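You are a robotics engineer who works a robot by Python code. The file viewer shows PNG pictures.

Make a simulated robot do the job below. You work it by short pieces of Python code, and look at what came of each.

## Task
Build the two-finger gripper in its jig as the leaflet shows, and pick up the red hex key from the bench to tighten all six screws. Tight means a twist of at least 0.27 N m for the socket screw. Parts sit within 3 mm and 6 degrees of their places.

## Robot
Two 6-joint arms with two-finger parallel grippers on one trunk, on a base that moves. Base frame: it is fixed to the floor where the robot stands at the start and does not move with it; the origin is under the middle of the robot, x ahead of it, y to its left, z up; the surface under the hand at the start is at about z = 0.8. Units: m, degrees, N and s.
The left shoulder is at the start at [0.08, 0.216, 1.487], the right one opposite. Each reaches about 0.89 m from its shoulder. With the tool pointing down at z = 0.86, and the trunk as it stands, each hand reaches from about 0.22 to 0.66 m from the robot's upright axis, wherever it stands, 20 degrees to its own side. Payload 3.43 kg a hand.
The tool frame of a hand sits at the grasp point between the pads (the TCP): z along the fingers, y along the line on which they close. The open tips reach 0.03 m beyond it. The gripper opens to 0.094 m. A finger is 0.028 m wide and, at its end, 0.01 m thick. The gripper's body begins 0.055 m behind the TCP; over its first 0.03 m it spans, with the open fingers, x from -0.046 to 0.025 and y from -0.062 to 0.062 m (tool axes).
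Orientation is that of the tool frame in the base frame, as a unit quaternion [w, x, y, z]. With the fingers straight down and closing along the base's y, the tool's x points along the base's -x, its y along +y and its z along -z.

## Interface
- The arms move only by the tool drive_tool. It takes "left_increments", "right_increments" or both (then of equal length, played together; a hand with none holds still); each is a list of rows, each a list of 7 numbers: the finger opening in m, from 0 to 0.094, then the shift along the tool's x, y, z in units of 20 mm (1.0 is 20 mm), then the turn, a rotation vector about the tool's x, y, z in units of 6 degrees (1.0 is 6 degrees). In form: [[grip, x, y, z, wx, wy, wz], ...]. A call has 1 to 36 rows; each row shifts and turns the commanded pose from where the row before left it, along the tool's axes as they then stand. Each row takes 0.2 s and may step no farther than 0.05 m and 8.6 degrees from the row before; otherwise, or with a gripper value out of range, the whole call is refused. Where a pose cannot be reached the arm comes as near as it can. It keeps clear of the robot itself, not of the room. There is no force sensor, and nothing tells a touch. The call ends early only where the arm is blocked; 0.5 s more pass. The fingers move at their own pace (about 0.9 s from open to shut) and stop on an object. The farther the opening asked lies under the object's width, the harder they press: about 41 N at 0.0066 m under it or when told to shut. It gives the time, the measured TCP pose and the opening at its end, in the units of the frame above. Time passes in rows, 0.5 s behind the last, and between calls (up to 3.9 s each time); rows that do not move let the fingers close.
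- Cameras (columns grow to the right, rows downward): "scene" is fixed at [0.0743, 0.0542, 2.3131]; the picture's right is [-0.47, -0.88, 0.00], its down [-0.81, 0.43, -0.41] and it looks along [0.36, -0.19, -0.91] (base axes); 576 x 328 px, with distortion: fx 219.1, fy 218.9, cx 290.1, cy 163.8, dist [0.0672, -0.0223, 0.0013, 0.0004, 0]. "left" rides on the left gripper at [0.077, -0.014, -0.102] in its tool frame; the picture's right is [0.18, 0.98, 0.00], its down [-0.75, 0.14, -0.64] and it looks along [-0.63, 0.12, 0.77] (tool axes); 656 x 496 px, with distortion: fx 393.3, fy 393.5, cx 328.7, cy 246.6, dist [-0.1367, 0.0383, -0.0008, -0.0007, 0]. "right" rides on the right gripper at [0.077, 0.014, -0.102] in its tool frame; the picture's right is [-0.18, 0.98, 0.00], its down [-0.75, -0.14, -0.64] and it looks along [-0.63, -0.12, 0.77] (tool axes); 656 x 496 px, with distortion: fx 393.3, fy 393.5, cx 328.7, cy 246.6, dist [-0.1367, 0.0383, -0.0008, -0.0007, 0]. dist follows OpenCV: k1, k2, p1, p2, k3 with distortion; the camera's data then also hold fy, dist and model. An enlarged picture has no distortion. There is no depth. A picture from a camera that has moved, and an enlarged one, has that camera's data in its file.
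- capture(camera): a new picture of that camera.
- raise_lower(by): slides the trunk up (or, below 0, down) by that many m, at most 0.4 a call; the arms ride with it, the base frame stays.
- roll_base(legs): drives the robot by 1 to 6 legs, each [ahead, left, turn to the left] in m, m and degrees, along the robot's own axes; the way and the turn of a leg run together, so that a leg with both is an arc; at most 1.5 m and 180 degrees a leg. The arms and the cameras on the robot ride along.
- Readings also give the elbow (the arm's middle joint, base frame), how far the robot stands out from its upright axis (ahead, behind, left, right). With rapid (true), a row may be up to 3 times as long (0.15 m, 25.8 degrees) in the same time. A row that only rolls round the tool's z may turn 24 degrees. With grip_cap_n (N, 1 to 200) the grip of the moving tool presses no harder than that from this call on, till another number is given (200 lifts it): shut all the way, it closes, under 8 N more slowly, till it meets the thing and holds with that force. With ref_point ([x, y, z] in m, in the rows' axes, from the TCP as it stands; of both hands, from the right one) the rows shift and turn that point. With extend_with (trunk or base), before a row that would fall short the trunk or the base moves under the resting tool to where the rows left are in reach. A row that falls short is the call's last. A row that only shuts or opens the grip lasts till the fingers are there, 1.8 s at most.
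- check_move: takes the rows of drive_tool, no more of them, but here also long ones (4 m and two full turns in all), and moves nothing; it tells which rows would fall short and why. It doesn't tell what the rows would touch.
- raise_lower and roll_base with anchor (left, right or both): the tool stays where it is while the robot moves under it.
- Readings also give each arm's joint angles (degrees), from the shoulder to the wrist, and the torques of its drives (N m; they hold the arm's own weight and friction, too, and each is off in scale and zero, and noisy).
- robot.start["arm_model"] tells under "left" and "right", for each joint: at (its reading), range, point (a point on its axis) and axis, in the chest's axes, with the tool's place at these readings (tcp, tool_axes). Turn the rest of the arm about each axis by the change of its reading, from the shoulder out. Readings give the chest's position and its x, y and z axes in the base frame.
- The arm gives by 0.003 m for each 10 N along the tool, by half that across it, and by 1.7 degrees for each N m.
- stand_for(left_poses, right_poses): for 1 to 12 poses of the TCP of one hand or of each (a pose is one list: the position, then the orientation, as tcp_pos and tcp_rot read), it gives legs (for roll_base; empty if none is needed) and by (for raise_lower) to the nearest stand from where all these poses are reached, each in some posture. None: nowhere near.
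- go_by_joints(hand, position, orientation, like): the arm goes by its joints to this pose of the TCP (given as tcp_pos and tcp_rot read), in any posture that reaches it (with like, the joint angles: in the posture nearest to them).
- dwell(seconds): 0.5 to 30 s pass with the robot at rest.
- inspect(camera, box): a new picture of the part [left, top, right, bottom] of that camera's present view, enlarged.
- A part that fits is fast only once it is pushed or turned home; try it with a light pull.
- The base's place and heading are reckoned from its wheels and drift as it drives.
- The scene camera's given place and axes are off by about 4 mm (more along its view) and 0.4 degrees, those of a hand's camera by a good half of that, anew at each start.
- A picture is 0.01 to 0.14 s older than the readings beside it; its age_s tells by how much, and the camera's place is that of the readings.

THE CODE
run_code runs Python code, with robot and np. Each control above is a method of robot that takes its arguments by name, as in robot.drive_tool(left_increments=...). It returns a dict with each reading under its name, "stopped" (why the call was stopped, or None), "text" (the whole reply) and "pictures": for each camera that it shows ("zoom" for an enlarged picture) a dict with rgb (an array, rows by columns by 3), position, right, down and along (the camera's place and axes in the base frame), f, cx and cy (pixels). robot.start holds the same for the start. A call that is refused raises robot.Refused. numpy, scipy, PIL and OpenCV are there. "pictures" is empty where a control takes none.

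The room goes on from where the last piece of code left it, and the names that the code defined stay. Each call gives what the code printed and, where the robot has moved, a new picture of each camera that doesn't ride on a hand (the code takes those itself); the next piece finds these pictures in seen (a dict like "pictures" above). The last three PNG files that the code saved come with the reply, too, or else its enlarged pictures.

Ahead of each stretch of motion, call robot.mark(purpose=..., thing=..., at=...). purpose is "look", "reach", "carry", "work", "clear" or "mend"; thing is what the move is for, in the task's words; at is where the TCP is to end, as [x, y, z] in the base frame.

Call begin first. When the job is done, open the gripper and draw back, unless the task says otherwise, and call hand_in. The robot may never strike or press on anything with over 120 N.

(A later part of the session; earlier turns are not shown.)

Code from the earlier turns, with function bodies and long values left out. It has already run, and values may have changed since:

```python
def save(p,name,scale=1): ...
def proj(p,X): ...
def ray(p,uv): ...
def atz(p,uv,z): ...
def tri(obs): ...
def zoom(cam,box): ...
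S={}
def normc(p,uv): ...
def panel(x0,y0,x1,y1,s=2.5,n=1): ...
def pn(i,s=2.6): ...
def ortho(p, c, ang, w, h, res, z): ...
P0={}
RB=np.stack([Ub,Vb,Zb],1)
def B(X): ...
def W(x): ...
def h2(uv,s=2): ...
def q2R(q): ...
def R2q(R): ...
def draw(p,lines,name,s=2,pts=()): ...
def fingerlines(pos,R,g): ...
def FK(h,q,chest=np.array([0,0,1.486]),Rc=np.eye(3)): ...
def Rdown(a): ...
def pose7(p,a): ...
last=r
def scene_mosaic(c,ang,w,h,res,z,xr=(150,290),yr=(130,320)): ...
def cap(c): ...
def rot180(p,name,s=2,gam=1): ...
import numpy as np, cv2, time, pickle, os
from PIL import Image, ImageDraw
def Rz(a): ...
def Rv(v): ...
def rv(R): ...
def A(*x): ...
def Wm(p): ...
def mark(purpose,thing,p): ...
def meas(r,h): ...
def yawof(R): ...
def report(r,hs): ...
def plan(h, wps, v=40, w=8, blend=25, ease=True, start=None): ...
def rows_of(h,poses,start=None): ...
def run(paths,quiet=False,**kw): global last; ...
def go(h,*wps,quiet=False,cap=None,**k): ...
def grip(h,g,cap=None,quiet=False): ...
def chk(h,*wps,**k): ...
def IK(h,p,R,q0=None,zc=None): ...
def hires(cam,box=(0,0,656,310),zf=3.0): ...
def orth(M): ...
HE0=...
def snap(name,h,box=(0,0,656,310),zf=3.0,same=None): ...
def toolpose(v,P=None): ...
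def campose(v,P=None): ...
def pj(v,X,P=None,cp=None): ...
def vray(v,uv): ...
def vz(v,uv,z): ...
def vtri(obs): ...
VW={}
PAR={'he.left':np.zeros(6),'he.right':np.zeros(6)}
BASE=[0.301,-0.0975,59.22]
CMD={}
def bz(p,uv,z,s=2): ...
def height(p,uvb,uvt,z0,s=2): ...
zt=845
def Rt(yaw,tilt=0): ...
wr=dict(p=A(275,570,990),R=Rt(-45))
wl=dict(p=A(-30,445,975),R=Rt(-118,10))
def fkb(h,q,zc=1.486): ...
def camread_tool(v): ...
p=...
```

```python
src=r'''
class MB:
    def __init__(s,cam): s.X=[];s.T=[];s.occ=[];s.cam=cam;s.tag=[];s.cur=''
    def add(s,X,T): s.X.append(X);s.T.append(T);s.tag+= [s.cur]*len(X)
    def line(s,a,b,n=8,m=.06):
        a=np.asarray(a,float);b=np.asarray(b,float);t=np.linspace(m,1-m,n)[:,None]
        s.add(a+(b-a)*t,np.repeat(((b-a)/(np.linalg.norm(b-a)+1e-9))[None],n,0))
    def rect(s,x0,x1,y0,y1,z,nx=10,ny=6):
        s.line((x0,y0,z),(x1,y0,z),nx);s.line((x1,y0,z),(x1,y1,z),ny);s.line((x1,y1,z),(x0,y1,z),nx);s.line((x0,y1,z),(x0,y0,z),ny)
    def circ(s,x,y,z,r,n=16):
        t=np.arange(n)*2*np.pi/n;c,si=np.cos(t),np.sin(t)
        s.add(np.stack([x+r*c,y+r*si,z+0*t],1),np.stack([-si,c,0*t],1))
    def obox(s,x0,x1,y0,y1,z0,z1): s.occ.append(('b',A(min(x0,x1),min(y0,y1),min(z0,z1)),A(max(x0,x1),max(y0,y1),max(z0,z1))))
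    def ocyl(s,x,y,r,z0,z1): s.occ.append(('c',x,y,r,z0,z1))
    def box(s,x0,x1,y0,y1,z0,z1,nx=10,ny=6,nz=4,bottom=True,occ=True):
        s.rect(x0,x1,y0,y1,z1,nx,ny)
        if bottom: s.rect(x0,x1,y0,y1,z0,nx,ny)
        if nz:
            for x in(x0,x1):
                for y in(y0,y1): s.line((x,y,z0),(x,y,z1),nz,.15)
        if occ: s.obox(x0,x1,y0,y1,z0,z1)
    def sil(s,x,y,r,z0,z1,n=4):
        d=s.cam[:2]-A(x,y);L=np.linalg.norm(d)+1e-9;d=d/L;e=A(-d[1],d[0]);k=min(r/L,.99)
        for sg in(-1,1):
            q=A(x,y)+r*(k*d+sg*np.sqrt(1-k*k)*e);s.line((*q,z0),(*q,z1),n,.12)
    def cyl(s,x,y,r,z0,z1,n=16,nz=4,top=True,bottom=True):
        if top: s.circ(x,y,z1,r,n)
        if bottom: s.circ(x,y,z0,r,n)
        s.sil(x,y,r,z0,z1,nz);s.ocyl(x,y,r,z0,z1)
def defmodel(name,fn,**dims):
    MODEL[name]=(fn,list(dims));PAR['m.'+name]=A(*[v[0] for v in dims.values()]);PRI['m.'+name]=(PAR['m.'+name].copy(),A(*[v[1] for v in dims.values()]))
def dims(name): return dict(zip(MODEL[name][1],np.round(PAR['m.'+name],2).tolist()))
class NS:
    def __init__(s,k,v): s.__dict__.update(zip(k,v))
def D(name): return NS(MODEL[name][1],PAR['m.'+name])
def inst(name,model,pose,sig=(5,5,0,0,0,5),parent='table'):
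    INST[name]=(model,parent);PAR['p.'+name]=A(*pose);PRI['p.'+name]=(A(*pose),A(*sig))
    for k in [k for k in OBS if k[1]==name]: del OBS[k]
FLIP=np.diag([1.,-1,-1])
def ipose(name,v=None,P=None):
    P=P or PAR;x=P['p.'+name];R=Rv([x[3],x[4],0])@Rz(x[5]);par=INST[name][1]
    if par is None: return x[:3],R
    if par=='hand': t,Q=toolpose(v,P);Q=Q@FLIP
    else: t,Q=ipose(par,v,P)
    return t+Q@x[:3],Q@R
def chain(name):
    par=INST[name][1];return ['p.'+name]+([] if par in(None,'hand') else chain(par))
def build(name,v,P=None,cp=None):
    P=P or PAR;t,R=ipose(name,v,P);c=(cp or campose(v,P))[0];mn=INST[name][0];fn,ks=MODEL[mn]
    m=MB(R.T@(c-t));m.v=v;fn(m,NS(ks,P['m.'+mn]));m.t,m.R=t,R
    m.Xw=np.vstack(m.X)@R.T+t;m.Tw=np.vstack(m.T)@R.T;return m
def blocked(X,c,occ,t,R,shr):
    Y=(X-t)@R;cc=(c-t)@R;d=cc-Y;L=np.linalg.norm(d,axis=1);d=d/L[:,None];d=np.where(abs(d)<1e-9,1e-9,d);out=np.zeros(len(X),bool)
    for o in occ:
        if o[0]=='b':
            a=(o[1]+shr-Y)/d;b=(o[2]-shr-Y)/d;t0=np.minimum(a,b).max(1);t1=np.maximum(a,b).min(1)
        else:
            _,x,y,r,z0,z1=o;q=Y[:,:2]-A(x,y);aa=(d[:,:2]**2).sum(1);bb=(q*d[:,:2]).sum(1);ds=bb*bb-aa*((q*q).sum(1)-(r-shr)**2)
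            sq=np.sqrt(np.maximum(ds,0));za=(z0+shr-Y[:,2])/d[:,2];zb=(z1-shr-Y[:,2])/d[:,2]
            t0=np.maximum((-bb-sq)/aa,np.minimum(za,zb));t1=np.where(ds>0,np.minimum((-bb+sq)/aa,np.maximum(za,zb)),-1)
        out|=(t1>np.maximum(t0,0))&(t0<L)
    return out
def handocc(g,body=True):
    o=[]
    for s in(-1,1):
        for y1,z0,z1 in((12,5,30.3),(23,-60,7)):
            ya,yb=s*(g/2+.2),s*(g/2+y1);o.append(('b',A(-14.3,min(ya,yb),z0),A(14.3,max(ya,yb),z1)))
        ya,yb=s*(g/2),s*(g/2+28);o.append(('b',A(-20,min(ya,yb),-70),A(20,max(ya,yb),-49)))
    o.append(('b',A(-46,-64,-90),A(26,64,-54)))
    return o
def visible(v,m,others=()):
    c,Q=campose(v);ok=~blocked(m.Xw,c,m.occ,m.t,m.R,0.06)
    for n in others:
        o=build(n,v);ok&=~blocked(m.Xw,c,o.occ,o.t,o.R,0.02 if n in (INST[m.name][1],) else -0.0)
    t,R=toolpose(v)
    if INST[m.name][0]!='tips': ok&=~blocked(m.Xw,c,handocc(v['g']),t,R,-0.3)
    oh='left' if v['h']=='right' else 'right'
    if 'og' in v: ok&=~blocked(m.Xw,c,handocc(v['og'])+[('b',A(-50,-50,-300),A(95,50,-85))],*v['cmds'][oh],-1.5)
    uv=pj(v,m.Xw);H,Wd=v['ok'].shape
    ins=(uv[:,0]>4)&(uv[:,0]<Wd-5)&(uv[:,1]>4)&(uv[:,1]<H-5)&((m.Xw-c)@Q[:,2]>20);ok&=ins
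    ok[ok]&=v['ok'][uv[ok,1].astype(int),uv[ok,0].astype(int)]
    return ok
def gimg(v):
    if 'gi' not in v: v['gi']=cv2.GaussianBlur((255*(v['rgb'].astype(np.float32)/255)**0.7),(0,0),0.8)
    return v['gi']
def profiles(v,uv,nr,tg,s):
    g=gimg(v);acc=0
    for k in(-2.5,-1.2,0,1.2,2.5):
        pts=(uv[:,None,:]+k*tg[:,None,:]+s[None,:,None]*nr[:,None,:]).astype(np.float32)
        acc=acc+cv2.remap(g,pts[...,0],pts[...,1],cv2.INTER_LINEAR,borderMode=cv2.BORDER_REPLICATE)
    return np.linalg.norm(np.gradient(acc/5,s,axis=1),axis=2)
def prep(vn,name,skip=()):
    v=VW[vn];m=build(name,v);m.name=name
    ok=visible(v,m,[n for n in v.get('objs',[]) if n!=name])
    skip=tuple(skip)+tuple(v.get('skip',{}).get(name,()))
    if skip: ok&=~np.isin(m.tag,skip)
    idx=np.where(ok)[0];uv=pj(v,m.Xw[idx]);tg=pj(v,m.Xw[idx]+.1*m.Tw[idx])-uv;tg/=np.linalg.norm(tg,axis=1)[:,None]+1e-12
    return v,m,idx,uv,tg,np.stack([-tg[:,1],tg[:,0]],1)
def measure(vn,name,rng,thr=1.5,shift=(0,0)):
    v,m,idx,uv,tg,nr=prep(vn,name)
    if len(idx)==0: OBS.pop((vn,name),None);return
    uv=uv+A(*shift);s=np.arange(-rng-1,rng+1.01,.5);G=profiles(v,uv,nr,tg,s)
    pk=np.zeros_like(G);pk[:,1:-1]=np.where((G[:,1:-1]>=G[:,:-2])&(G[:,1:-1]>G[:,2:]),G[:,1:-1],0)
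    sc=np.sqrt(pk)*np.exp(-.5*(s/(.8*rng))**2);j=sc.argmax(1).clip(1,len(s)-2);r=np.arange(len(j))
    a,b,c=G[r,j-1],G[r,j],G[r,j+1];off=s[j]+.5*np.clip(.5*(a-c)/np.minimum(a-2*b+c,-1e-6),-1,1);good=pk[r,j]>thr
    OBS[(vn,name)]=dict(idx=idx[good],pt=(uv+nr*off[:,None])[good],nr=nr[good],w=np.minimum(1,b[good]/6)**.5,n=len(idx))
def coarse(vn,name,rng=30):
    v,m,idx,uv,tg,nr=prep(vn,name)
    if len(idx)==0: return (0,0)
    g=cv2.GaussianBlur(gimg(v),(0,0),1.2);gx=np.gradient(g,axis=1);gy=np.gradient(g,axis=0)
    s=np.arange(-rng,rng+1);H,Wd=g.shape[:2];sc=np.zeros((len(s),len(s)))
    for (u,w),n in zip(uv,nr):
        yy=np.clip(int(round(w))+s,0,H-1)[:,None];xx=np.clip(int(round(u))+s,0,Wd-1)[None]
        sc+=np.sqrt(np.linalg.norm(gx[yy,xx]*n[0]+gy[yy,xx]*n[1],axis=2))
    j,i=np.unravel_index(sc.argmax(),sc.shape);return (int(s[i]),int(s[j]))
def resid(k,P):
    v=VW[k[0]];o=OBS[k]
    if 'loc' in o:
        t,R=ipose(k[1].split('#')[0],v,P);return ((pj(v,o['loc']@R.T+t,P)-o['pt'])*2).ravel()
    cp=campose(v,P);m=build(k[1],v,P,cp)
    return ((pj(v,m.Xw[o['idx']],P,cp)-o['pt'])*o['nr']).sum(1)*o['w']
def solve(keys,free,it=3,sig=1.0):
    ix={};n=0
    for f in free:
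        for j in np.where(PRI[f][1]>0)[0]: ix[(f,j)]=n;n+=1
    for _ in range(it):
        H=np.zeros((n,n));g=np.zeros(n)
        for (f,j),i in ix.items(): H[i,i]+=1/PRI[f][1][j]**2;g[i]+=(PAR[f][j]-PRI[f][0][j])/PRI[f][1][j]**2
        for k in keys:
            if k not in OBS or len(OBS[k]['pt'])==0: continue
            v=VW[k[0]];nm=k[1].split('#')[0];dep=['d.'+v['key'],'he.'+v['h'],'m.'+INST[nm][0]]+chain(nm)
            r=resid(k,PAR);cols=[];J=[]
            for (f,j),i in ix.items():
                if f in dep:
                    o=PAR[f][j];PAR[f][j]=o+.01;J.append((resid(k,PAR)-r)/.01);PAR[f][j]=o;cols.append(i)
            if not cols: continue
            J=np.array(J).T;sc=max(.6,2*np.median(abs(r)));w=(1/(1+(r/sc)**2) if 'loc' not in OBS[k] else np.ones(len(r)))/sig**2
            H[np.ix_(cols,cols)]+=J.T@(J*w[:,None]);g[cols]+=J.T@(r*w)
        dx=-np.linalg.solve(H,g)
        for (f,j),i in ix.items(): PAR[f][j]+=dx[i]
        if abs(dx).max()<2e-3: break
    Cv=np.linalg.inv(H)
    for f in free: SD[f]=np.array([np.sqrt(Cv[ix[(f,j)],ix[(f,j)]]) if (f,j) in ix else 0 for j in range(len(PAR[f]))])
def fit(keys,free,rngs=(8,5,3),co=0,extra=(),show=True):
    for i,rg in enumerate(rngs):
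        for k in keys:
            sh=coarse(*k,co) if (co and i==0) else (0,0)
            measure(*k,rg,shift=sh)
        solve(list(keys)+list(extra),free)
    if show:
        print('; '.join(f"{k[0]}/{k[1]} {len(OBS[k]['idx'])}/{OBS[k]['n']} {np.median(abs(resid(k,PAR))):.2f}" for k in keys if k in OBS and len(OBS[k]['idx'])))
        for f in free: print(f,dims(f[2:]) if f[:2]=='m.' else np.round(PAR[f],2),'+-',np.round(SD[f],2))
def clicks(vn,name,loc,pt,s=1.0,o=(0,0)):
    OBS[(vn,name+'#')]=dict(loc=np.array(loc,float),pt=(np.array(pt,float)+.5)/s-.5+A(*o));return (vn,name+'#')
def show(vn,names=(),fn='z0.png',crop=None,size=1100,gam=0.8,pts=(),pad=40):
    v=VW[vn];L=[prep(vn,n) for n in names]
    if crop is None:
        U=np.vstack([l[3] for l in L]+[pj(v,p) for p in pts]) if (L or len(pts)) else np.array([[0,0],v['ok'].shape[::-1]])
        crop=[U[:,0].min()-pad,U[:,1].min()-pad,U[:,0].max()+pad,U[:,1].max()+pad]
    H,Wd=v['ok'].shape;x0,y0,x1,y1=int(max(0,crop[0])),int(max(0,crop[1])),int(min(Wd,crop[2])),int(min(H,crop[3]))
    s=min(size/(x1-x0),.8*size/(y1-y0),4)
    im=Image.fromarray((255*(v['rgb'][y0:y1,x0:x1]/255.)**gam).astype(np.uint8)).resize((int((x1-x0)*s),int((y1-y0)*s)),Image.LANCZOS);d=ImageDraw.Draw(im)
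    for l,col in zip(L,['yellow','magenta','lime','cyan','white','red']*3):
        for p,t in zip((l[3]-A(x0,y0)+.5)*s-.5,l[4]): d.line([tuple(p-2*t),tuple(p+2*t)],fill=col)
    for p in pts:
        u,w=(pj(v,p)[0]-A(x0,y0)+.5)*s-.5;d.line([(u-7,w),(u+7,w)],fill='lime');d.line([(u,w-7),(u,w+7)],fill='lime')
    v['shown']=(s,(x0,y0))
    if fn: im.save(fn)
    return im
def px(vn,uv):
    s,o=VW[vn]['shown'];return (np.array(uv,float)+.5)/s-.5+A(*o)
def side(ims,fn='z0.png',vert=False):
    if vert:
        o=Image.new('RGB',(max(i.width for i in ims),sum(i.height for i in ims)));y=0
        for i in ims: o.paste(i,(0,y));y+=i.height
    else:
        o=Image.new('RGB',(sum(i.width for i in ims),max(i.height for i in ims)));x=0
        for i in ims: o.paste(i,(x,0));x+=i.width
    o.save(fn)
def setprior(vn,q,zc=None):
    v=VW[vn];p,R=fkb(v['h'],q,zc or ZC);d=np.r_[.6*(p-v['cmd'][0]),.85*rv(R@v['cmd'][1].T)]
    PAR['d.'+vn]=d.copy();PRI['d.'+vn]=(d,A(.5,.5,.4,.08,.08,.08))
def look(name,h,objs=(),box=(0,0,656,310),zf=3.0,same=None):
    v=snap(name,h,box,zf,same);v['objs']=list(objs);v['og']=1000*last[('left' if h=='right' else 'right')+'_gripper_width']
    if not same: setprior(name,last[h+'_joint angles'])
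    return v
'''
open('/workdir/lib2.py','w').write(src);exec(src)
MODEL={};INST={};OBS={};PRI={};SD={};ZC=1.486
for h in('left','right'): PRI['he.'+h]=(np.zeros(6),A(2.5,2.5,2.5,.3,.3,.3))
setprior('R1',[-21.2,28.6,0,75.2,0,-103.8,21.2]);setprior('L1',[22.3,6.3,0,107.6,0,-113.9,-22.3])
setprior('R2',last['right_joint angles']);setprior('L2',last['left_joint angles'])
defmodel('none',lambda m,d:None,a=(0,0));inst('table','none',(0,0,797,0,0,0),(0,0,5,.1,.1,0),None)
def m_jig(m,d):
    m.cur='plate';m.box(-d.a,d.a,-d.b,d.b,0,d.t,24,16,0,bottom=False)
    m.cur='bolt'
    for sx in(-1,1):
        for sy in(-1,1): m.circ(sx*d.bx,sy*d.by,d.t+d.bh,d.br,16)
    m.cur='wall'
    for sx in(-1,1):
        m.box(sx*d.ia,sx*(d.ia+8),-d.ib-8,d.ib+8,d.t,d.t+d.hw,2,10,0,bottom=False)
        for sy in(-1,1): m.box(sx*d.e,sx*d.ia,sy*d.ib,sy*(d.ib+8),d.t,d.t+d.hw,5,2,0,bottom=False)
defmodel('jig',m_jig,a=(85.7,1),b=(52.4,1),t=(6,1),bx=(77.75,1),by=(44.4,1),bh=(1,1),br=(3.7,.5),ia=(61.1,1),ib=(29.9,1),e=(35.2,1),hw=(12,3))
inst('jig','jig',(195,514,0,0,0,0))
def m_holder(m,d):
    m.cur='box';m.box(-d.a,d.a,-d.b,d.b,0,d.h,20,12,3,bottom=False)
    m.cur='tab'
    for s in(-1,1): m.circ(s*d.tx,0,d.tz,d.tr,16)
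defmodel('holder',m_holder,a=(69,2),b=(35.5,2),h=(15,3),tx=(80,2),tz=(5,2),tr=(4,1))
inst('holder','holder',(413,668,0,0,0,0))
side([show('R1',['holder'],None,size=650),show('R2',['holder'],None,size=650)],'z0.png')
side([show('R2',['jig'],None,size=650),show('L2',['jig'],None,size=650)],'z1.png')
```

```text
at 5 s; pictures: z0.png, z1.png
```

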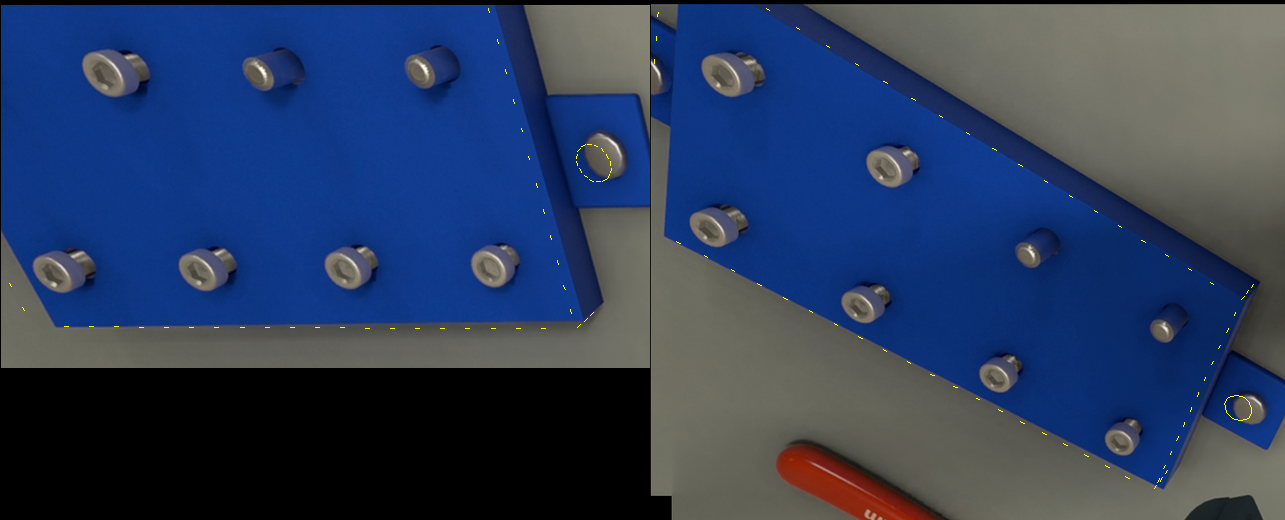

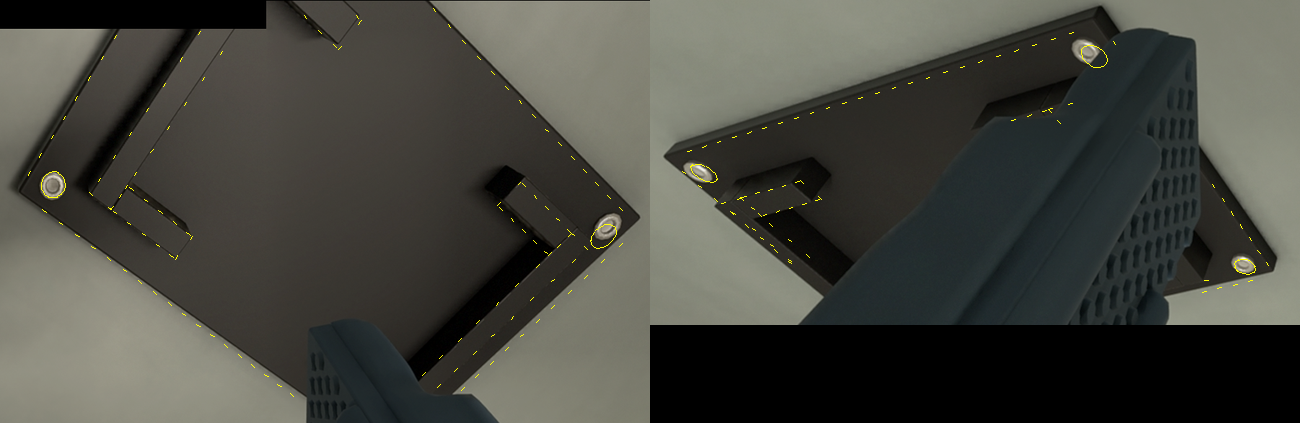

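```python
def m_holder(m,d):
    m.cur='box';m.box(-d.a,d.a,-d.b,d.b,0,d.h,20,12,3,bottom=True)
    m.cur='tab'
    for s in(-1,1): m.circ(s*d.tx,0,d.tz,d.tr,16)
defmodel('holder',m_holder,a=(69,2),b=(35.5,2),h=(15,3),tx=(80,2),tz=(5,2),tr=(4.5,1))
def m_jig(m,d):
    m.cur='plate';m.box(-d.a,d.a,-d.b,d.b,0,d.t,24,16,0,bottom=True)
    m.cur='bolt'
    for sx in(-1,1):
        for sy in(-1,1): m.circ(sx*d.bx,sy*d.by,d.t+d.bh,d.br,16)
    m.cur='wall'
    for sx in(-1,1):
        m.box(sx*d.ia,sx*(d.ia+8),-d.ib-8,d.ib+8,d.t,d.t+d.hw,2,10,0,bottom=False)
        for sy in(-1,1): m.box(sx*d.e,sx*d.ia,sy*d.ib,sy*(d.ib+8),d.t,d.t+d.hw,5,2,0,bottom=False)
MODEL['jig']=(m_jig,MODEL['jig'][1])
def C(vn,name,loc,pts,dx=0): 
    OBS[(vn,name+'#')]=dict(loc=np.array(loc,float),pt=np.array([px(vn,(p[0]-dx,p[1])) for p in pts]));return (vn,name+'#')
ex=[C('R2','jig',[(77.75,44.4,7),(-77.75,44.4,7)],[(53,185),(608,227)]),
    C('L2','jig',[(77.75,-44.4,7),(-77.75,-44.4,7),(-77.75,44.4,7)],[(700,172),(1086,51),(1244,265)],650)]
solve(ex,['p.table','p.jig','d.R2','d.L2','he.left','he.right'],5)
print(PAR['p.table'],PAR['p.jig'],PAR['he.left'],PAR['he.right'])
fit([('R1','holder'),('R2','holder')],['p.holder','m.holder','d.R1'],rngs=(14,10,6,4))
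K0=[('R1','holder'),('R2','holder'),('R2','jig'),('L2','jig')]
fit(K0,['p.table','p.jig','m.jig','p.holder','m.holder','d.R1','d.R2','d.L2','he.left','he.right'],rngs=(6,4,3,3))
side([show('R1',['holder'],None,size=650),show('R2',['holder'],None,size=650)],'z0.png')
side([show('R2',['jig'],None,size=650),show('L2',['jig'],None,size=650)],'z1.png')
```

```text
[  0.       0.     823.3587   0.1165  -0.4364   0.    ] [188.6061 527.3684   0.       0.       0.      13.5523] [ 11.4402 -35.5449 -18.5085  -0.2497  -0.5625 -11.1711] [-34.5628  -1.2231  23.1582  -2.0542  -3.1159  14.7034]
R1/holder 8/58 0.98; R2/holder 20/72 1.18
p.holder [412.86 668.97   0.     0.     0.     0.86] +- [1.37 0.19 0.   0.   0.   0.17]
m.holder {'a': 67.96, 'b': 36.13, 'h': 13.84, 'tx': 81.08, 'tz': 8.68, 'tr': 4.1} +- [1.37 0.13 0.34 1.37 0.61 0.18]
d.R1 [ 1.31  1.31  0.59  0.12 -0.16  0.08] +- [0.34 0.34 0.38 0.07 0.07 0.07]
R1/holder 8/61 0.65; R2/holder 22/98 0.98; R2/jig 56/171 0.42; L2/jig 120/168 0.26
p.table [  0.     0.   815.13   0.15  -0.08   0.  ] +- [0.   0.   2.19 0.09 0.1  0.  ]
p.jig [195.31 496.48   0.     0.     0.     1.04] +- [1.28 1.37 0.   0.   0.   0.19]
m.jig {'a': 83.52, 'b': 52.17, 't': 6.11, 'bx': 75.0, 'by': 44.75, 'bh': 1.92, 'br': 3.58, 'ia': 61.87, 'ib': 28.77, 'e': 36.09, 'hw': 11.24} +- [0.34 0.25 0.19 0.31 0.24 0.23 0.04 0.3  0.17 0.25 0.27]
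p.holder [410.93 667.67   0.     0.     0.    15.78] +- [1.7  1.25 0.   0.   0.   0.31]
m.holder {'a': 67.38, 'b': 38.38, 'h': 16.69, 'tx': 81.95, 'tz': 10.08, 'tr': 4.25} +- [1.37 0.25 0.5  1.37 0.93 0.19]
d.R1 [-1.34  0.46 -0.34  0.05  0.17  0.01] +- [0.48 0.48 0.39 0.08 0.08 0.08]
d.R2 [ 1.03  0.09  0.38  0.18  0.17 -0.04] +- [0.48 0.48 0.39 0.08 0.08 0.08]
d.L2 [ 0.55 -0.42 -0.11 -0.   -0.11  0.05] +- [0.5  0.5  0.4  0.08 0.08 0.08]
he.left [  4.35 -10.05  -4.11   1.05  -0.25  -0.26] +- [1.92 1.83 1.99 0.24 0.22 0.19]
he.right [ 1.83  7.97  7.88 -1.94 -0.12  2.11] +- [1.42 1.69 1.89 0.2  0.22 0.19]
at 5 s; pictures: z0.png, z1.png
```

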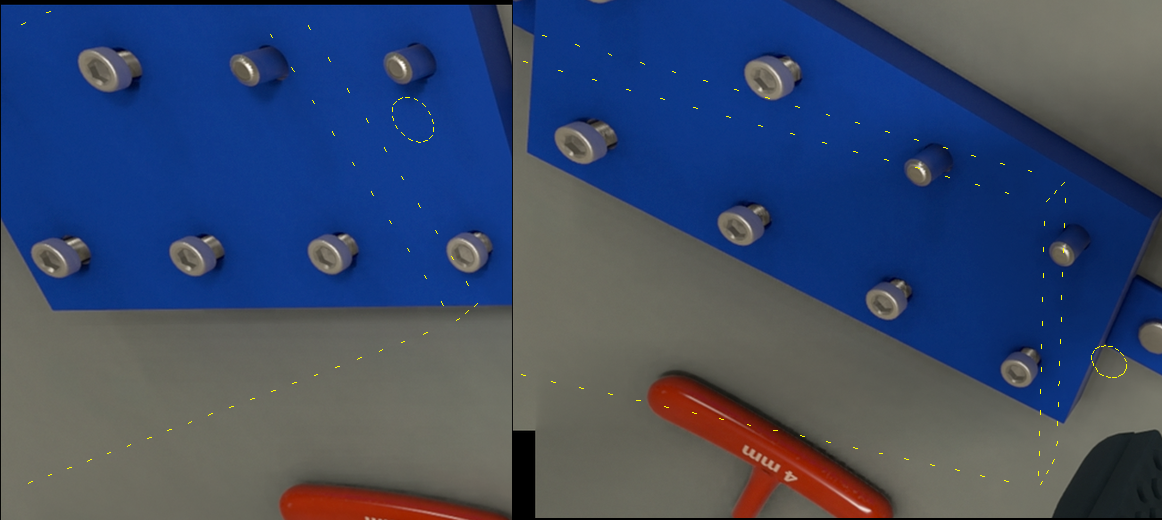

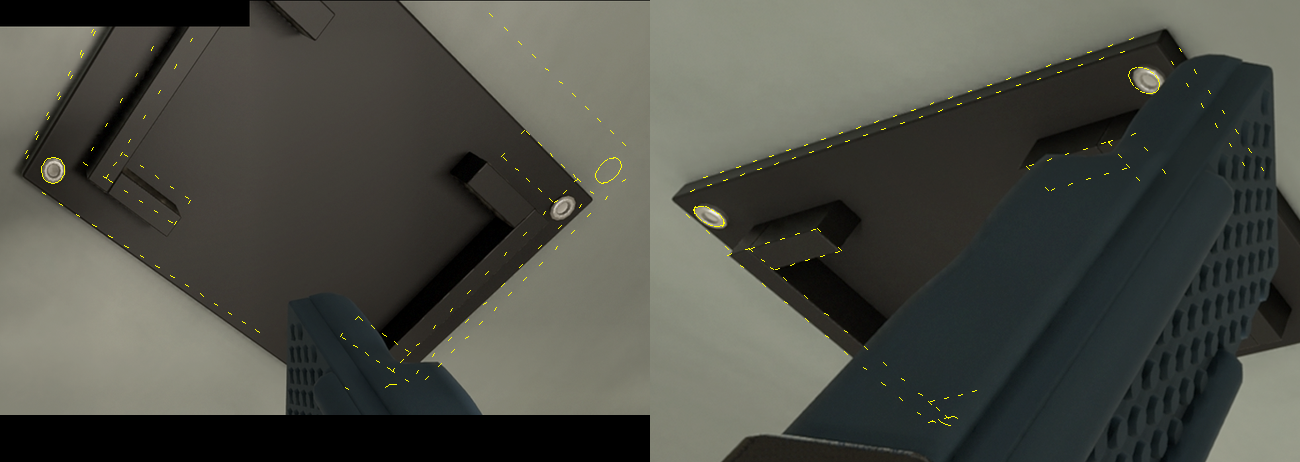

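```python
def reset(*ks):
    for k in ks: PAR[k]=PRI[k][0].copy()
reset(*PRI.keys())
OBS[('R2','jig#')]['loc'][1,1]=-44.4
solve(ex,['p.table','p.jig','d.R2','d.L2','he.left','he.right'],5)
print(PAR['p.table'],PAR['p.jig'],PAR['he.left'],PAR['he.right'])
fit([('R1','holder'),('R2','holder')],['p.holder','m.holder','d.R1'],rngs=(14,10,6,4))
fit(K0,['p.table','p.jig','m.jig','p.holder','m.holder','d.R1','d.R2','d.L2','he.left','he.right'],rngs=(6,4,3,3))
side([side([show('R1',['holder'],None,size=650),show('R2',['holder'],None,size=650)],'z0.png') or Image.open('z0.png').copy(),
side([show('R2',['jig'],None,size=650),show('L2',['jig'],None,size=650)],'z0.png') or Image.open('z0.png').copy()],'z0.png',True)
```

```text
[  0.       0.     799.4604   0.0163   0.0676   0.    ] [195.2684 512.0965   0.       0.       0.       0.9115] [-0.2929  0.4335  2.5933  0.4804 -0.1685 -0.1415] [ 0.234   0.295  -1.8889 -0.1097 -0.0395 -0.0087]
R1/holder 57/63 0.15; R2/holder 91/101 0.11
p.holder [411.97 666.28   0.     0.     0.     1.03] +- [1.36 0.08 0.   0.   0.   0.05]
m.holder {'a': 70.49, 'b': 34.95, 'h': 15.49, 'tx': 78.68, 'tz': 7.91, 'tr': 5.73} +- [1.36 0.05 0.15 1.36 0.36 0.11]
d.R1 [ 0.53 -0.49  0.08 -0.05 -0.05  0.01] +- [0.31 0.3  0.38 0.07 0.06 0.06]
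R1/holder 56/63 0.12; R2/holder 95/106 0.08; R2/jig 159/159 0.22; L2/jig 148/155 0.18
p.table [  0.     0.   797.35  -0.03   0.04   0.  ] +- [0.   0.   2.02 0.09 0.09 0.  ]
p.jig [194.42 513.14   0.     0.     0.     0.82] +- [1.24 1.23 0.   0.   0.   0.18]
m.jig {'a': 85.49, 'b': 52.52, 't': 6.4, 'bx': 77.87, 'by': 44.53, 'bh': 1.89, 'br': 3.96, 'ia': 61.43, 'ib': 29.69, 'e': 35.6, 'hw': 14.24} +- [0.3  0.18 0.17 0.28 0.16 0.11 0.04 0.23 0.13 0.16 0.13]
p.holder [411.89 667.82   0.     0.     0.     0.82] +- [1.18 1.17 0.   0.   0.   0.18]
m.holder {'a': 69.98, 'b': 35.31, 'h': 15.61, 'tx': 77.84, 'tz': 7.13, 'tr': 5.94} +- [0.28 0.15 0.16 0.39 0.53 0.11]
d.R1 [0.   0.24 0.07 0.02 0.01 0.03] +- [0.47 0.47 0.39 0.08 0.08 0.07]
d.R2 [-0.03 -0.23  0.22  0.18  0.22  0.08] +- [0.47 0.47 0.39 0.07 0.07 0.07]
d.L2 [ 0.27 -0.05 -0.24  0.02 -0.06  0.04] +- [0.5  0.49 0.4  0.08 0.08 0.08]
he.left [ 0.48  0.46  1.92  0.12 -0.22 -0.21] +- [1.82 1.77 1.76 0.14 0.15 0.18]
he.right [ 0.27  0.47 -1.9  -0.06 -0.17  0.15] +- [1.24 1.36 1.76 0.14 0.15 0.18]
at 5 s; pictures: z0.png
```

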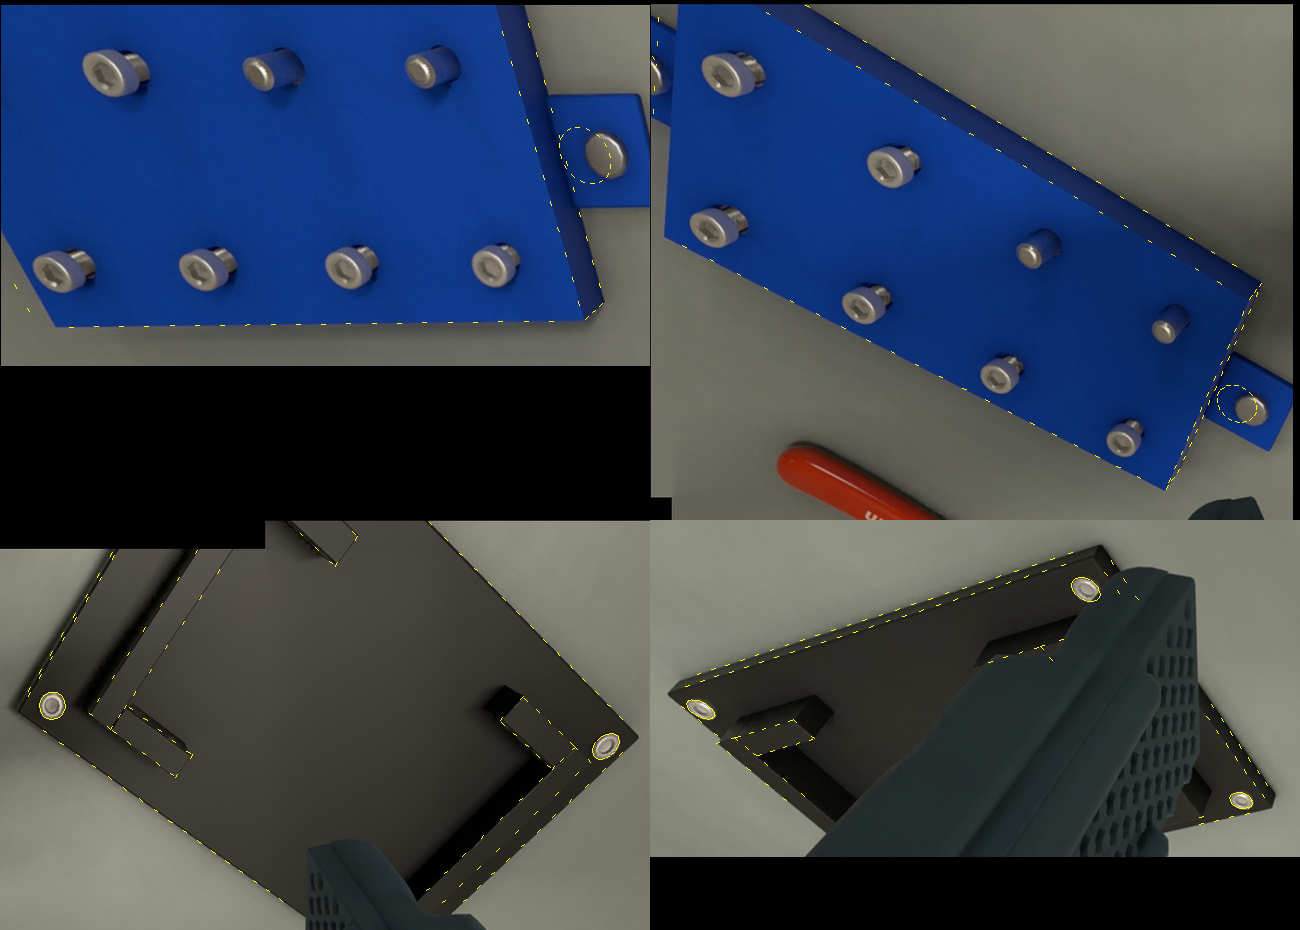

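```python
wr=dict(p=A(517.7,469.5,920),R=Rt(-5.3));wl=dict(p=A(48,412,930),R=Rt(-152,24))
chk('right',wr);chk('left',wl)
mark('reach','housing',wr['p'])
run({'right':plan('right',[dict(p=A(470,490,960),R=Rt(-12)),wr]),'left':plan('left',[wl])})
def m_housing(m,d):
    m.cur='top';m.rect(-d.a,d.a,-d.b,d.b,d.h,24,12)
    m.cur='bot';m.rect(-d.a,d.a,-d.b,d.b,0,16,8)
    m.cur='vert'
    for x in(-d.a,d.a):
        for y in(-d.b,d.b): m.line((x,y,0),(x,y,d.h),6,.1)
    m.cur='pocket';m.rect(-d.pa,d.pa,-d.pb,d.pb,d.h,20,10)
    m.cur='floor';m.rect(-d.pa,d.pa,-d.pb,d.pb,d.h-d.pd,10,6)
    m.cur='bore';m.circ(0,0,d.h-d.pd,d.mr,24)
    for sx in(-1,1):
        m.cur='pin%d'%sx;m.circ(sx*d.hx,0,d.h,d.r2,16)
        for sy in(-1,1): m.cur='hole%d%d'%(sx,sy);m.circ(sx*d.hx,sy*d.hy,d.h,d.r1,16)
    m.obox(-d.a,d.a,-d.b,d.b,0,d.h-d.pd)
    for s in(-1,1): m.obox(s*d.pa,s*d.a,-d.b,d.b,0,d.h);m.obox(-d.a,d.a,s*d.pb,s*d.b,0,d.h)
defmodel('housing',m_housing,a=(60.5,1),b=(29.2,1),h=(52,2),pa=(47.3,1),pb=(21.1,1),pd=(14.5,2),mr=(12.6,1),hx=(54.05,1),hy=(21.2,1),r1=(2.7,.5),r2=(3.2,.5))
inst('hous0','housing',(517.7,469.5,0,0,0,-5.3))
look('R3','right',['hous0']);look('L3','left',['jig'])
show('R3',['hous0'],'z0.png',size=900);show('L3',['jig'],'z1.png',crop=[0,0,3000,3000],size=1300)
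```

```text
right 9 every row is in reach
left 7 every row is in reach
r t=7.3 cmd [517.7 469.5 920. ] yaw -5.3 d [ 2.  -0.1 -0.2] dr [-0.07  0.22 -0.23] g 94.0 q [18.9, -20.7, 0.0, 115.8, 0.2, -95.1, -92.8] tq [-0.23, 2.92, -1.19, 4.53, 0.06, -0.04, 0.0] chest 1487
l t=7.3 cmd [ 48. 412. 930.] yaw -152.0 d [ 1.1  0.8 -0.8] dr [-0.11  0.01  0.1 ] g 93.9 q [12.3, -20.5, 0.0, 114.1, 23.7, -91.4, -83.8] tq [0.01, 2.68, 0.31, 6.82, 0.4, 0.0, -0.02] chest 1487
at 7 s; pictures: scene, z0.png, z1.png
```

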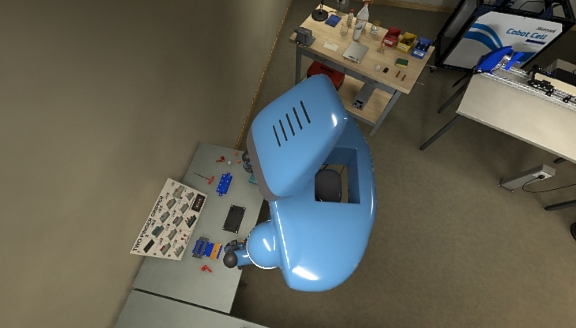

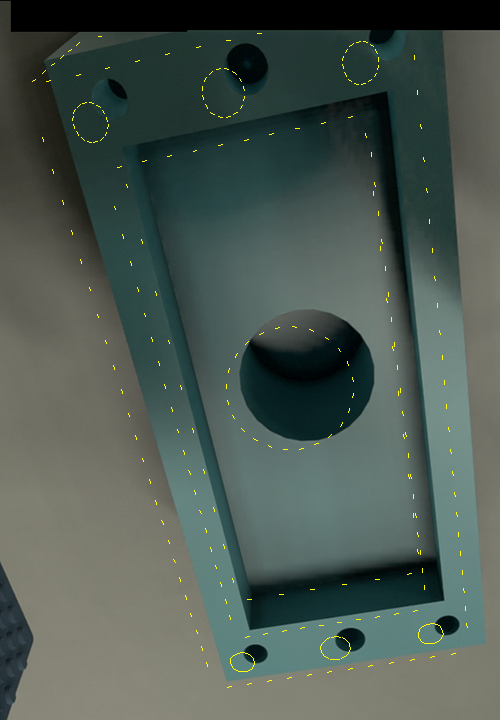

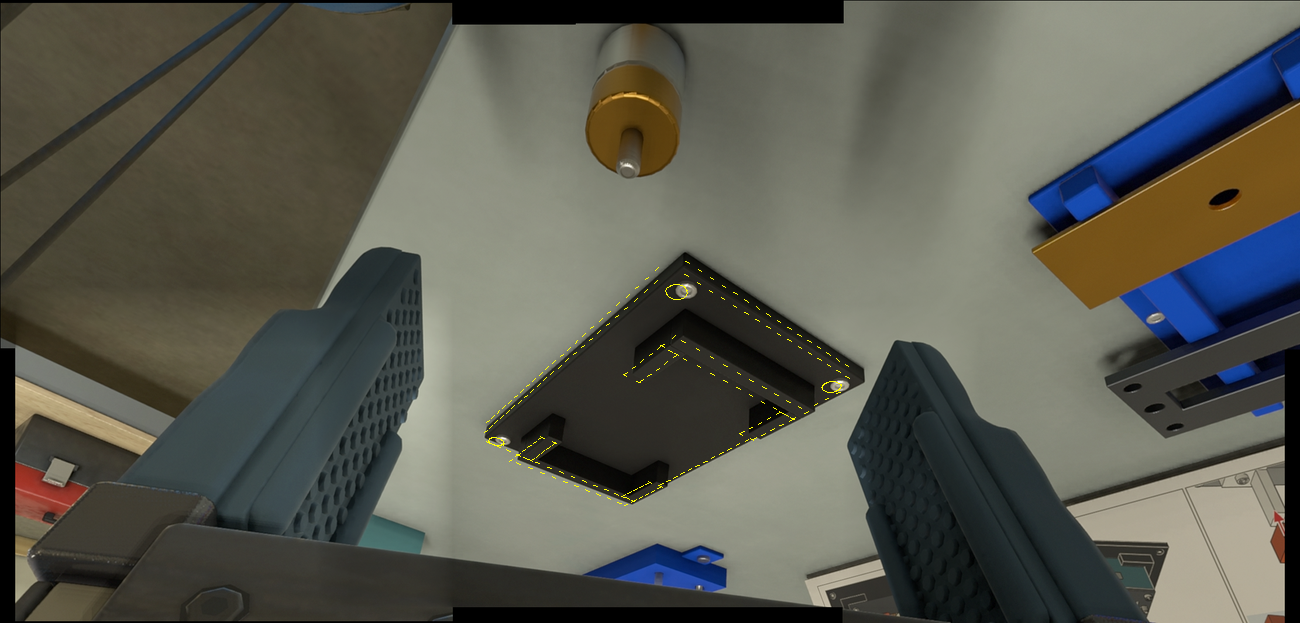

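```python
ex=[C('R3','hous0',[(54,21.2,52),(54,0,52),(-54,21.2,52),(-54,0,52),(-54,-21.2,52)],[(110,96),(247,68),(256,653),(350,639),(447,625)])]
solve(ex,['p.hous0'],5)
fit([('R3','hous0')],['p.hous0','m.housing'],rngs=(12,8,5,3))
PAR['p.holder'][0]=410.2;PAR['m.holder'][[0,3,4,5]]=[68.3,80,5,4.3]
fit([('L3','jig')],['d.L3'],rngs=(8,4),co=25)
K0=[('R1','holder'),('R2','holder'),('R2','jig'),('L2','jig'),('L3','jig'),('R3','hous0')]
F0=['p.table','p.jig','m.jig','p.holder','m.holder','p.hous0','m.housing','d.R1','d.R2','d.R3','d.L2','d.L3','he.left','he.right']
fit(K0,F0,rngs=(6,4,3,3))
def m_tips(m,d):
    g=m.v['g']
    for s in(-1,1):
        y=s*(g/2+d.dy);m.cur='t%d'%s
        m.line((-d.hw,y,-d.zt),(d.hw,y,-d.zt),14,.1)
        m.line((d.hw,y+s*.6,-d.zt),(d.hw,y+s*3.2,-d.zt),4,.1)
        m.line((-d.hw,y,-d.zt+1.5),(-d.hw-d.tp,y,-d.zt+14),6,.1)
defmodel('tips',m_tips,dy=(2.5,1.5),hw=(13.5,1),zt=(30,.3),tp=(0,1))
inst('tips','tips',(0,0,0,0,0,0),(0,)*6,'hand')
ims=[]
for vn in('R3','L3'):
    v=VW[vn];t,R=toolpose(v)
    for s in(-1,1):
        c=pj(v,t+R@A(0,s*50,28))[0];ims.append(show(vn,['tips'],None,crop=[c[0]-130,c[1]-200,c[0]+130,c[1]+220],size=700,gam=.6))
side(ims)
```

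```text
R3/hous0 266/268 0.18
p.hous0 [519.8  465.42   0.     0.     0.    -5.56] +- [0.54 0.14 0.   0.   0.   0.02]
m.housing {'a': 60.69, 'b': 29.38, 'h': 52.76, 'pa': 47.49, 'pb': 21.29, 'pd': 14.17, 'mr': 13.2, 'hx': 54.1, 'hy': 21.32, 'r1': 2.68, 'r2': 3.28} +- [0.44 0.22 1.27 0.35 0.16 0.15 0.1  0.4  0.16 0.03 0.04]
L3/jig 249/250 0.39
d.L3 [ 2.12 -1.52 -0.65 -0.24 -0.07 -0.  ] +- [0.13 0.15 0.2  0.04 0.03 0.04]
R1/holder 63/64 0.10; R2/holder 119/119 0.10; R2/jig 158/158 0.33; L2/jig 142/142 0.16; L3/jig 250/250 0.21; R3/hous0 266/268 0.14
p.table [  0.     0.   797.37   0.05   0.03   0.  ] +- [0.   0.   1.78 0.08 0.08 0.  ]
p.jig [195.38 515.26   0.     0.     0.     0.66] +- [0.86 0.82 0.   0.   0.   0.13]
m.jig {'a': 85.08, 'b': 52.24, 't': 6.38, 'bx': 77.55, 'by': 44.23, 'bh': 2.05, 'br': 3.96, 'ia': 61.01, 'ib': 29.52, 'e': 35.44, 'hw': 14.45} +- [0.2  0.12 0.11 0.19 0.11 0.08 0.03 0.16 0.09 0.13 0.08]
p.holder [410.45 668.38   0.     0.     0.     0.56] +- [1.07 1.   0.   0.   0.   0.13]
m.holder {'a': 67.8, 'b': 35.15, 'h': 15.51, 'tx': 80.01, 'tz': 6.53, 'tr': 4.62} +- [0.2  0.11 0.15 0.23 0.19 0.06]
p.hous0 [519.38 466.78   0.     0.     0.    -5.77] +- [1.15 1.04 0.   0.   0.   0.16]
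m.housing {'a': 60.58, 'b': 29.27, 'h': 52.29, 'pa': 47.42, 'pb': 21.2, 'pd': 14.13, 'mr': 13.17, 'hx': 54.01, 'hy': 21.22, 'r1': 2.66, 'r2': 3.26} +- [0.46 0.23 1.39 0.36 0.16 0.16 0.11 0.41 0.17 0.03 0.04]
d.R1 [-0.18  0.17  0.35  0.02 -0.04  0.02] +- [0.46 0.47 0.36 0.08 0.07 0.06]
d.R2 [ 0.09 -0.07 -0.07  0.16  0.19  0.08] +- [0.46 0.47 0.36 0.07 0.07 0.06]
d.R3 [ 0.56 -0.37  0.29 -0.    0.23 -0.05] +- [0.5  0.5  0.4  0.07 0.07 0.08]
d.L2 [-0.12  0.03 -0.13  0.03 -0.04  0.04] +- [0.46 0.46 0.35 0.07 0.07 0.06]
d.L3 [ 0.35 -0.13 -0.55 -0.23  0.07  0.1 ] +- [0.45 0.46 0.34 0.07 0.07 0.06]
he.left [-3.02  0.41  3.66  0.21 -0.33 -0.05] +- [1.11 1.08 1.58 0.1  0.1  0.13]
he.right [ 0.17 -0.41 -1.27  0.01 -0.37  0.34] +- [0.96 1.02 1.65 0.1  0.11 0.14]
at 7 s; pictures: z0.png
```

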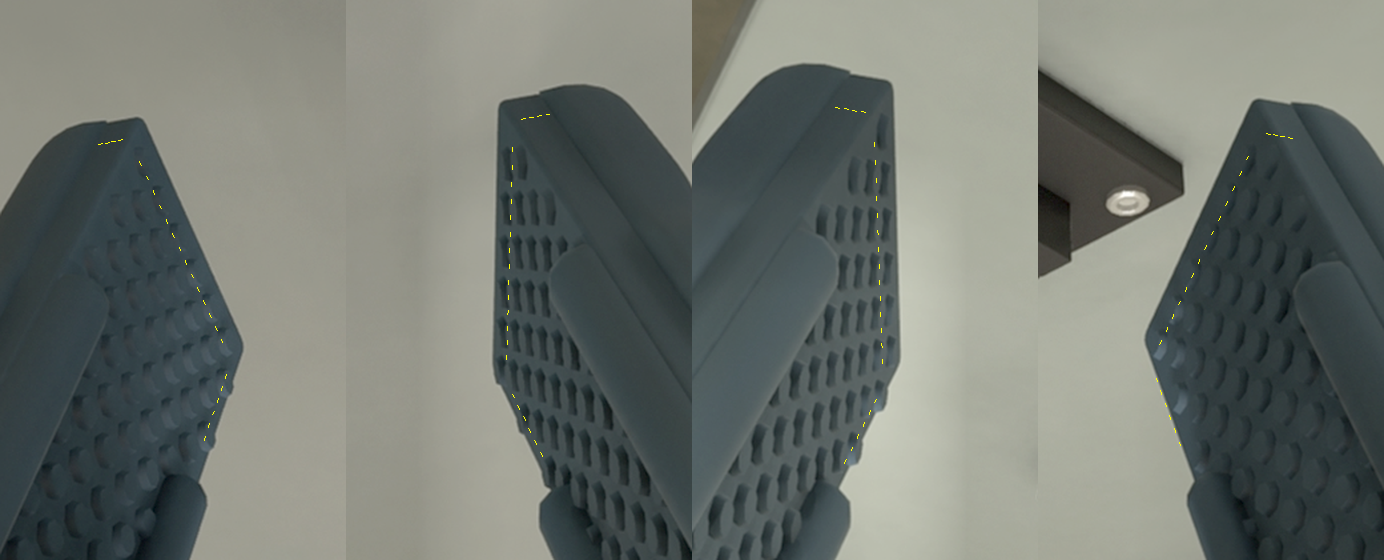

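```python
cl={('R3',-1):[(140,117),(245,349)],('R3',1):[(498-346,101),(493-346,365)],('L3',-1):[(893-692,81),(902-692,360)],('L3',1):[(1255-1038,98),(1144-1038,340)]}
ex=[]
for vn in('R3','L3'):
    v=VW[vn];t,R=toolpose(v);loc=[];pt=[]
    for s in(-1,1):
        c=pj(v,t+R@A(0,s*50,28))[0];show(vn,['tips'],None,crop=[c[0]-130,c[1]-200,c[0]+130,c[1]+220],size=700,gam=.6)
        pt+=[px(vn,p) for p in cl[(vn,s)]];loc+=[(14,-s*48,-30),(-14,-s*48,-30)]
    OBS[(vn,'tips#')]=dict(loc=np.array(loc,float),pt=np.array(pt));ex.append((vn,'tips#'))
solve(K0+ex,F0,5);print(PAR['he.left'],PAR['he.right'],[resid(k,PAR)/2 for k in ex])
PAR['m.tips'][:]=[1,14,30,0]
K0+=[('R3','tips'),('L3','tips')];F0+=['m.tips']
fit(K0,F0,rngs=(6,4,3,3))
ims=[]
for vn in('R3','L3'):
    v=VW[vn];t,R=toolpose(v)
    for s in(-1,1):
        c=pj(v,t+R@A(0,s*50,28))[0];ims.append(show(vn,['tips'],None,crop=[c[0]-130,c[1]-200,c[0]+130,c[1]+220],size=600,gam=.6))
side(ims)
```

```text
[-5.1977  0.6911  2.6891  0.3385 -0.4347 -0.0542] [-0.9147 -1.0437 -1.7779 -0.1902 -0.5191  0.4441] [array([ 0.4162, -0.5824,  0.7564,  0.0857, -0.2535, -2.49  , -0.7626,  3.4114]), array([ 0.8186, -2.0838, -0.1509,  2.9432,  0.2634, -1.0579, -1.3171,  0.6439])]
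R1/holder 62/64 0.11; R2/holder 119/119 0.11; R2/jig 157/157 0.31; L2/jig 133/133 0.20; L3/jig 250/250 0.19; R3/hous0 266/268 0.14; R3/tips 48/48 0.07; L3/tips 48/48 0.06
p.table [  0.     0.   800.25   0.05   0.03   0.  ] +- [0.   0.   0.86 0.07 0.07 0.  ]
p.jig [195.36 515.62   0.     0.     0.     0.63] +- [0.33 0.48 0.   0.   0.   0.06]
m.jig {'a': 85.07, 'b': 52.18, 't': 6.4, 'bx': 77.35, 'by': 44.2, 'bh': 2.13, 'br': 3.96, 'ia': 60.91, 'ib': 29.5, 'e': 35.41, 'hw': 14.5} +- [0.16 0.1  0.1  0.15 0.09 0.07 0.03 0.12 0.08 0.13 0.08]
p.holder [410.33 668.57   0.     0.     0.     0.55] +- [0.63 0.59 0.   0.   0.   0.07]
m.holder {'a': 67.76, 'b': 35.12, 'h': 15.5, 'tx': 80.0, 'tz': 6.51, 'tr': 4.65} +- [0.18 0.11 0.15 0.21 0.19 0.06]
p.hous0 [519.03 466.93   0.     0.     0.    -5.79] +- [0.85 0.54 0.   0.   0.   0.1 ]
m.housing {'a': 60.53, 'b': 29.25, 'h': 52.11, 'pa': 47.38, 'pb': 21.19, 'pd': 14.12, 'mr': 13.16, 'hx': 53.97, 'hy': 21.21, 'r1': 2.66, 'r2': 3.26} +- [0.46 0.22 1.36 0.36 0.16 0.15 0.11 0.41 0.16 0.03 0.04]
d.R1 [-0.2   0.1   0.36  0.01 -0.04  0.02] +- [0.36 0.42 0.36 0.07 0.06 0.06]
d.R2 [ 0.16 -0.09  0.03  0.16  0.19  0.08] +- [0.4  0.35 0.31 0.07 0.06 0.05]
d.R3 [ 0.56 -0.37  0.29 -0.    0.24 -0.05] +- [0.5  0.5  0.4  0.07 0.07 0.08]
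d.L2 [-0.16 -0.23 -0.12  0.03 -0.02  0.03] +- [0.39 0.36 0.33 0.07 0.06 0.05]
d.L3 [ 0.34  0.23 -0.68 -0.23  0.07  0.1 ] +- [0.42 0.35 0.31 0.06 0.07 0.06]
he.left [-4.74  0.2   0.99  0.17 -0.27 -0.04] +- [0.48 0.26 0.79 0.08 0.09 0.05]
he.right [-0.31 -0.53 -3.79  0.   -0.35  0.36] +- [0.53 0.29 0.81 0.08 0.1  0.05]
m.tips {'dy': 1.66, 'hw': 13.94, 'zt': 30.08, 'tp': -0.05} +- [0.29 0.1  0.3  0.2 ]
at 7 s; pictures: z0.png
```

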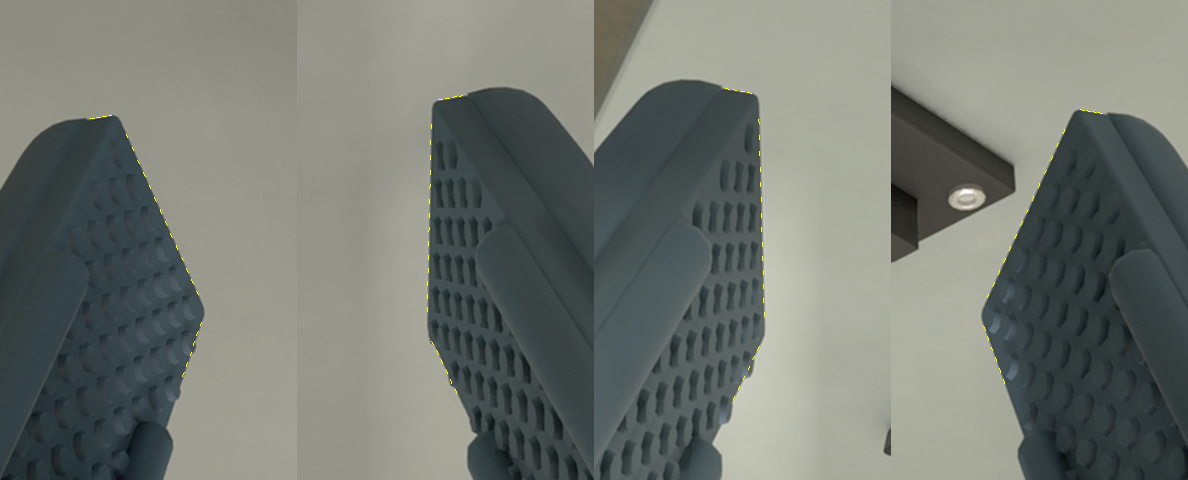

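```python
mark('reach','housing',[519,466.9,861])
go('right',dict(p=A(519,466.9,890),R=Rt(-5.8),g=80),dict(p=A(519,466.9,861),g=72),v=22)
look('R4','right',['hous0'])
r=grip('right',50)
look('R5','right',['hous0'])
fit([('R4','hous0')],['d.R4'],rngs=(8,4));fit([('R5','hous0')],['d.R5'],rngs=(8,4))
K0+=[('R4','hous0'),('R4','tips'),('R5','tips')];F0+=['d.R4']
fit(K0,F0,rngs=(4,3))
show('R5',['hous0','tips'],'z0.png',size=1000)
```

```text
r t=9.3 cmd [519.  466.9 861. ] yaw -5.8 d [ 1.7  2.  -0.5] dr [-0.4   0.11  0.12] g 71.9 q [19.0, -19.6, 0.0, 104.2, 0.1, -84.8, -92.7] tq [-0.4, 4.62, -0.87, 4.24, 0.06, -0.04, 0.0] chest 1487
r t=10.0 cmd [519.  466.9 861. ] yaw -5.8 d [1.7 2.  0. ] dr [-0.47 -0.03  0.12] g 58.0 q [19.0, -19.6, 0.0, 104.3, 0.0, -84.9, -92.6] tq [-0.49, 3.49, -0.95, 4.48, -0.11, 0.17, 0.07] chest 1487
R4/hous0 136/206 1.17
d.R4 [ 0.48  0.88  1.09 -0.04  0.13  0.01] +- [0.02 0.03 0.07 0.07 0.04 0.03]
R5/hous0 187/187 0.17
d.R5 [ 0.12  0.2  -0.16 -0.19 -0.    0.05] +- [0.02 0.02 0.05 0.06 0.04 0.02]
R1/holder 63/64 0.10; R2/holder 118/118 0.11; R2/jig 157/157 0.26; L2/jig 131/131 0.24; L3/jig 250/250 0.21; R3/hous0 267/268 0.28; R3/tips 48/48 0.09; L3/tips 48/48 0.07; R4/hous0 149/208 0.34; R4/tips 48/48 0.09; R5/tips 2/2 0.05
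p.table [  0.     0.   799.88   0.01   0.06   0.  ] +- [0.   0.   0.79 0.07 0.06 0.  ]
p.jig [195.37 516.03   0.     0.     0.     0.64] +- [0.33 0.36 0.   0.   0.   0.06]
m.jig {'a': 85.03, 'b': 52.17, 't': 6.45, 'bx': 77.25, 'by': 44.19, 'bh': 2.12, 'br': 3.95, 'ia': 60.85, 'ib': 29.5, 'e': 35.41, 'hw': 14.51} +- [0.13 0.08 0.1  0.12 0.08 0.07 0.03 0.1  0.07 0.12 0.07]
p.holder [410.44 669.11   0.     0.     0.     0.55] +- [0.58 0.54 0.   0.   0.   0.07]
m.holder {'a': 67.85, 'b': 35.18, 'h': 15.48, 'tx': 80.09, 'tz': 6.5, 'tr': 4.65} +- [0.16 0.1  0.15 0.19 0.19 0.06]
p.hous0 [518.18 466.86   0.     0.     0.    -5.82] +- [0.52 0.37 0.   0.   0.   0.08]
m.housing {'a': 60.78, 'b': 29.32, 'h': 51.34, 'pa': 47.44, 'pb': 21.17, 'pd': 14.04, 'mr': 13.17, 'hx': 54.08, 'hy': 21.22, 'r1': 2.66, 'r2': 3.26} +- [0.26 0.12 0.57 0.21 0.09 0.11 0.07 0.23 0.09 0.02 0.03]
d.R1 [-0.29  0.11  0.33  0.01 -0.03  0.03] +- [0.35 0.4  0.36 0.07 0.06 0.06]
d.R2 [ 0.42 -0.13  0.03  0.15  0.19  0.09] +- [0.38 0.35 0.3  0.07 0.06 0.05]
d.R3 [ 0.37 -0.57 -0.29 -0.02  0.25 -0.07] +- [0.36 0.36 0.33 0.07 0.07 0.06]
d.L2 [ 0.   -0.25 -0.14  0.03 -0.01  0.03] +- [0.36 0.36 0.33 0.07 0.06 0.05]
d.L3 [ 0.02  0.25 -0.82 -0.24  0.08  0.11] +- [0.36 0.34 0.31 0.06 0.07 0.06]
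he.left [-5.28  0.2   1.71  0.14 -0.22 -0.05] +- [0.27 0.24 0.43 0.08 0.09 0.05]
he.right [-0.74 -0.5  -2.99  0.04 -0.37  0.37] +- [0.29 0.24 0.47 0.08 0.08 0.05]
m.tips {'dy': 1.35, 'hw': 13.86, 'zt': 30.02, 'tp': -0.06} +- [0.12 0.07 0.29 0.18]
d.R4 [ 0.36  0.8   0.57 -0.09  0.11  0.2 ] +- [0.36 0.36 0.29 0.07 0.06 0.06]
at 10 s; pictures: scene, z0.png
```

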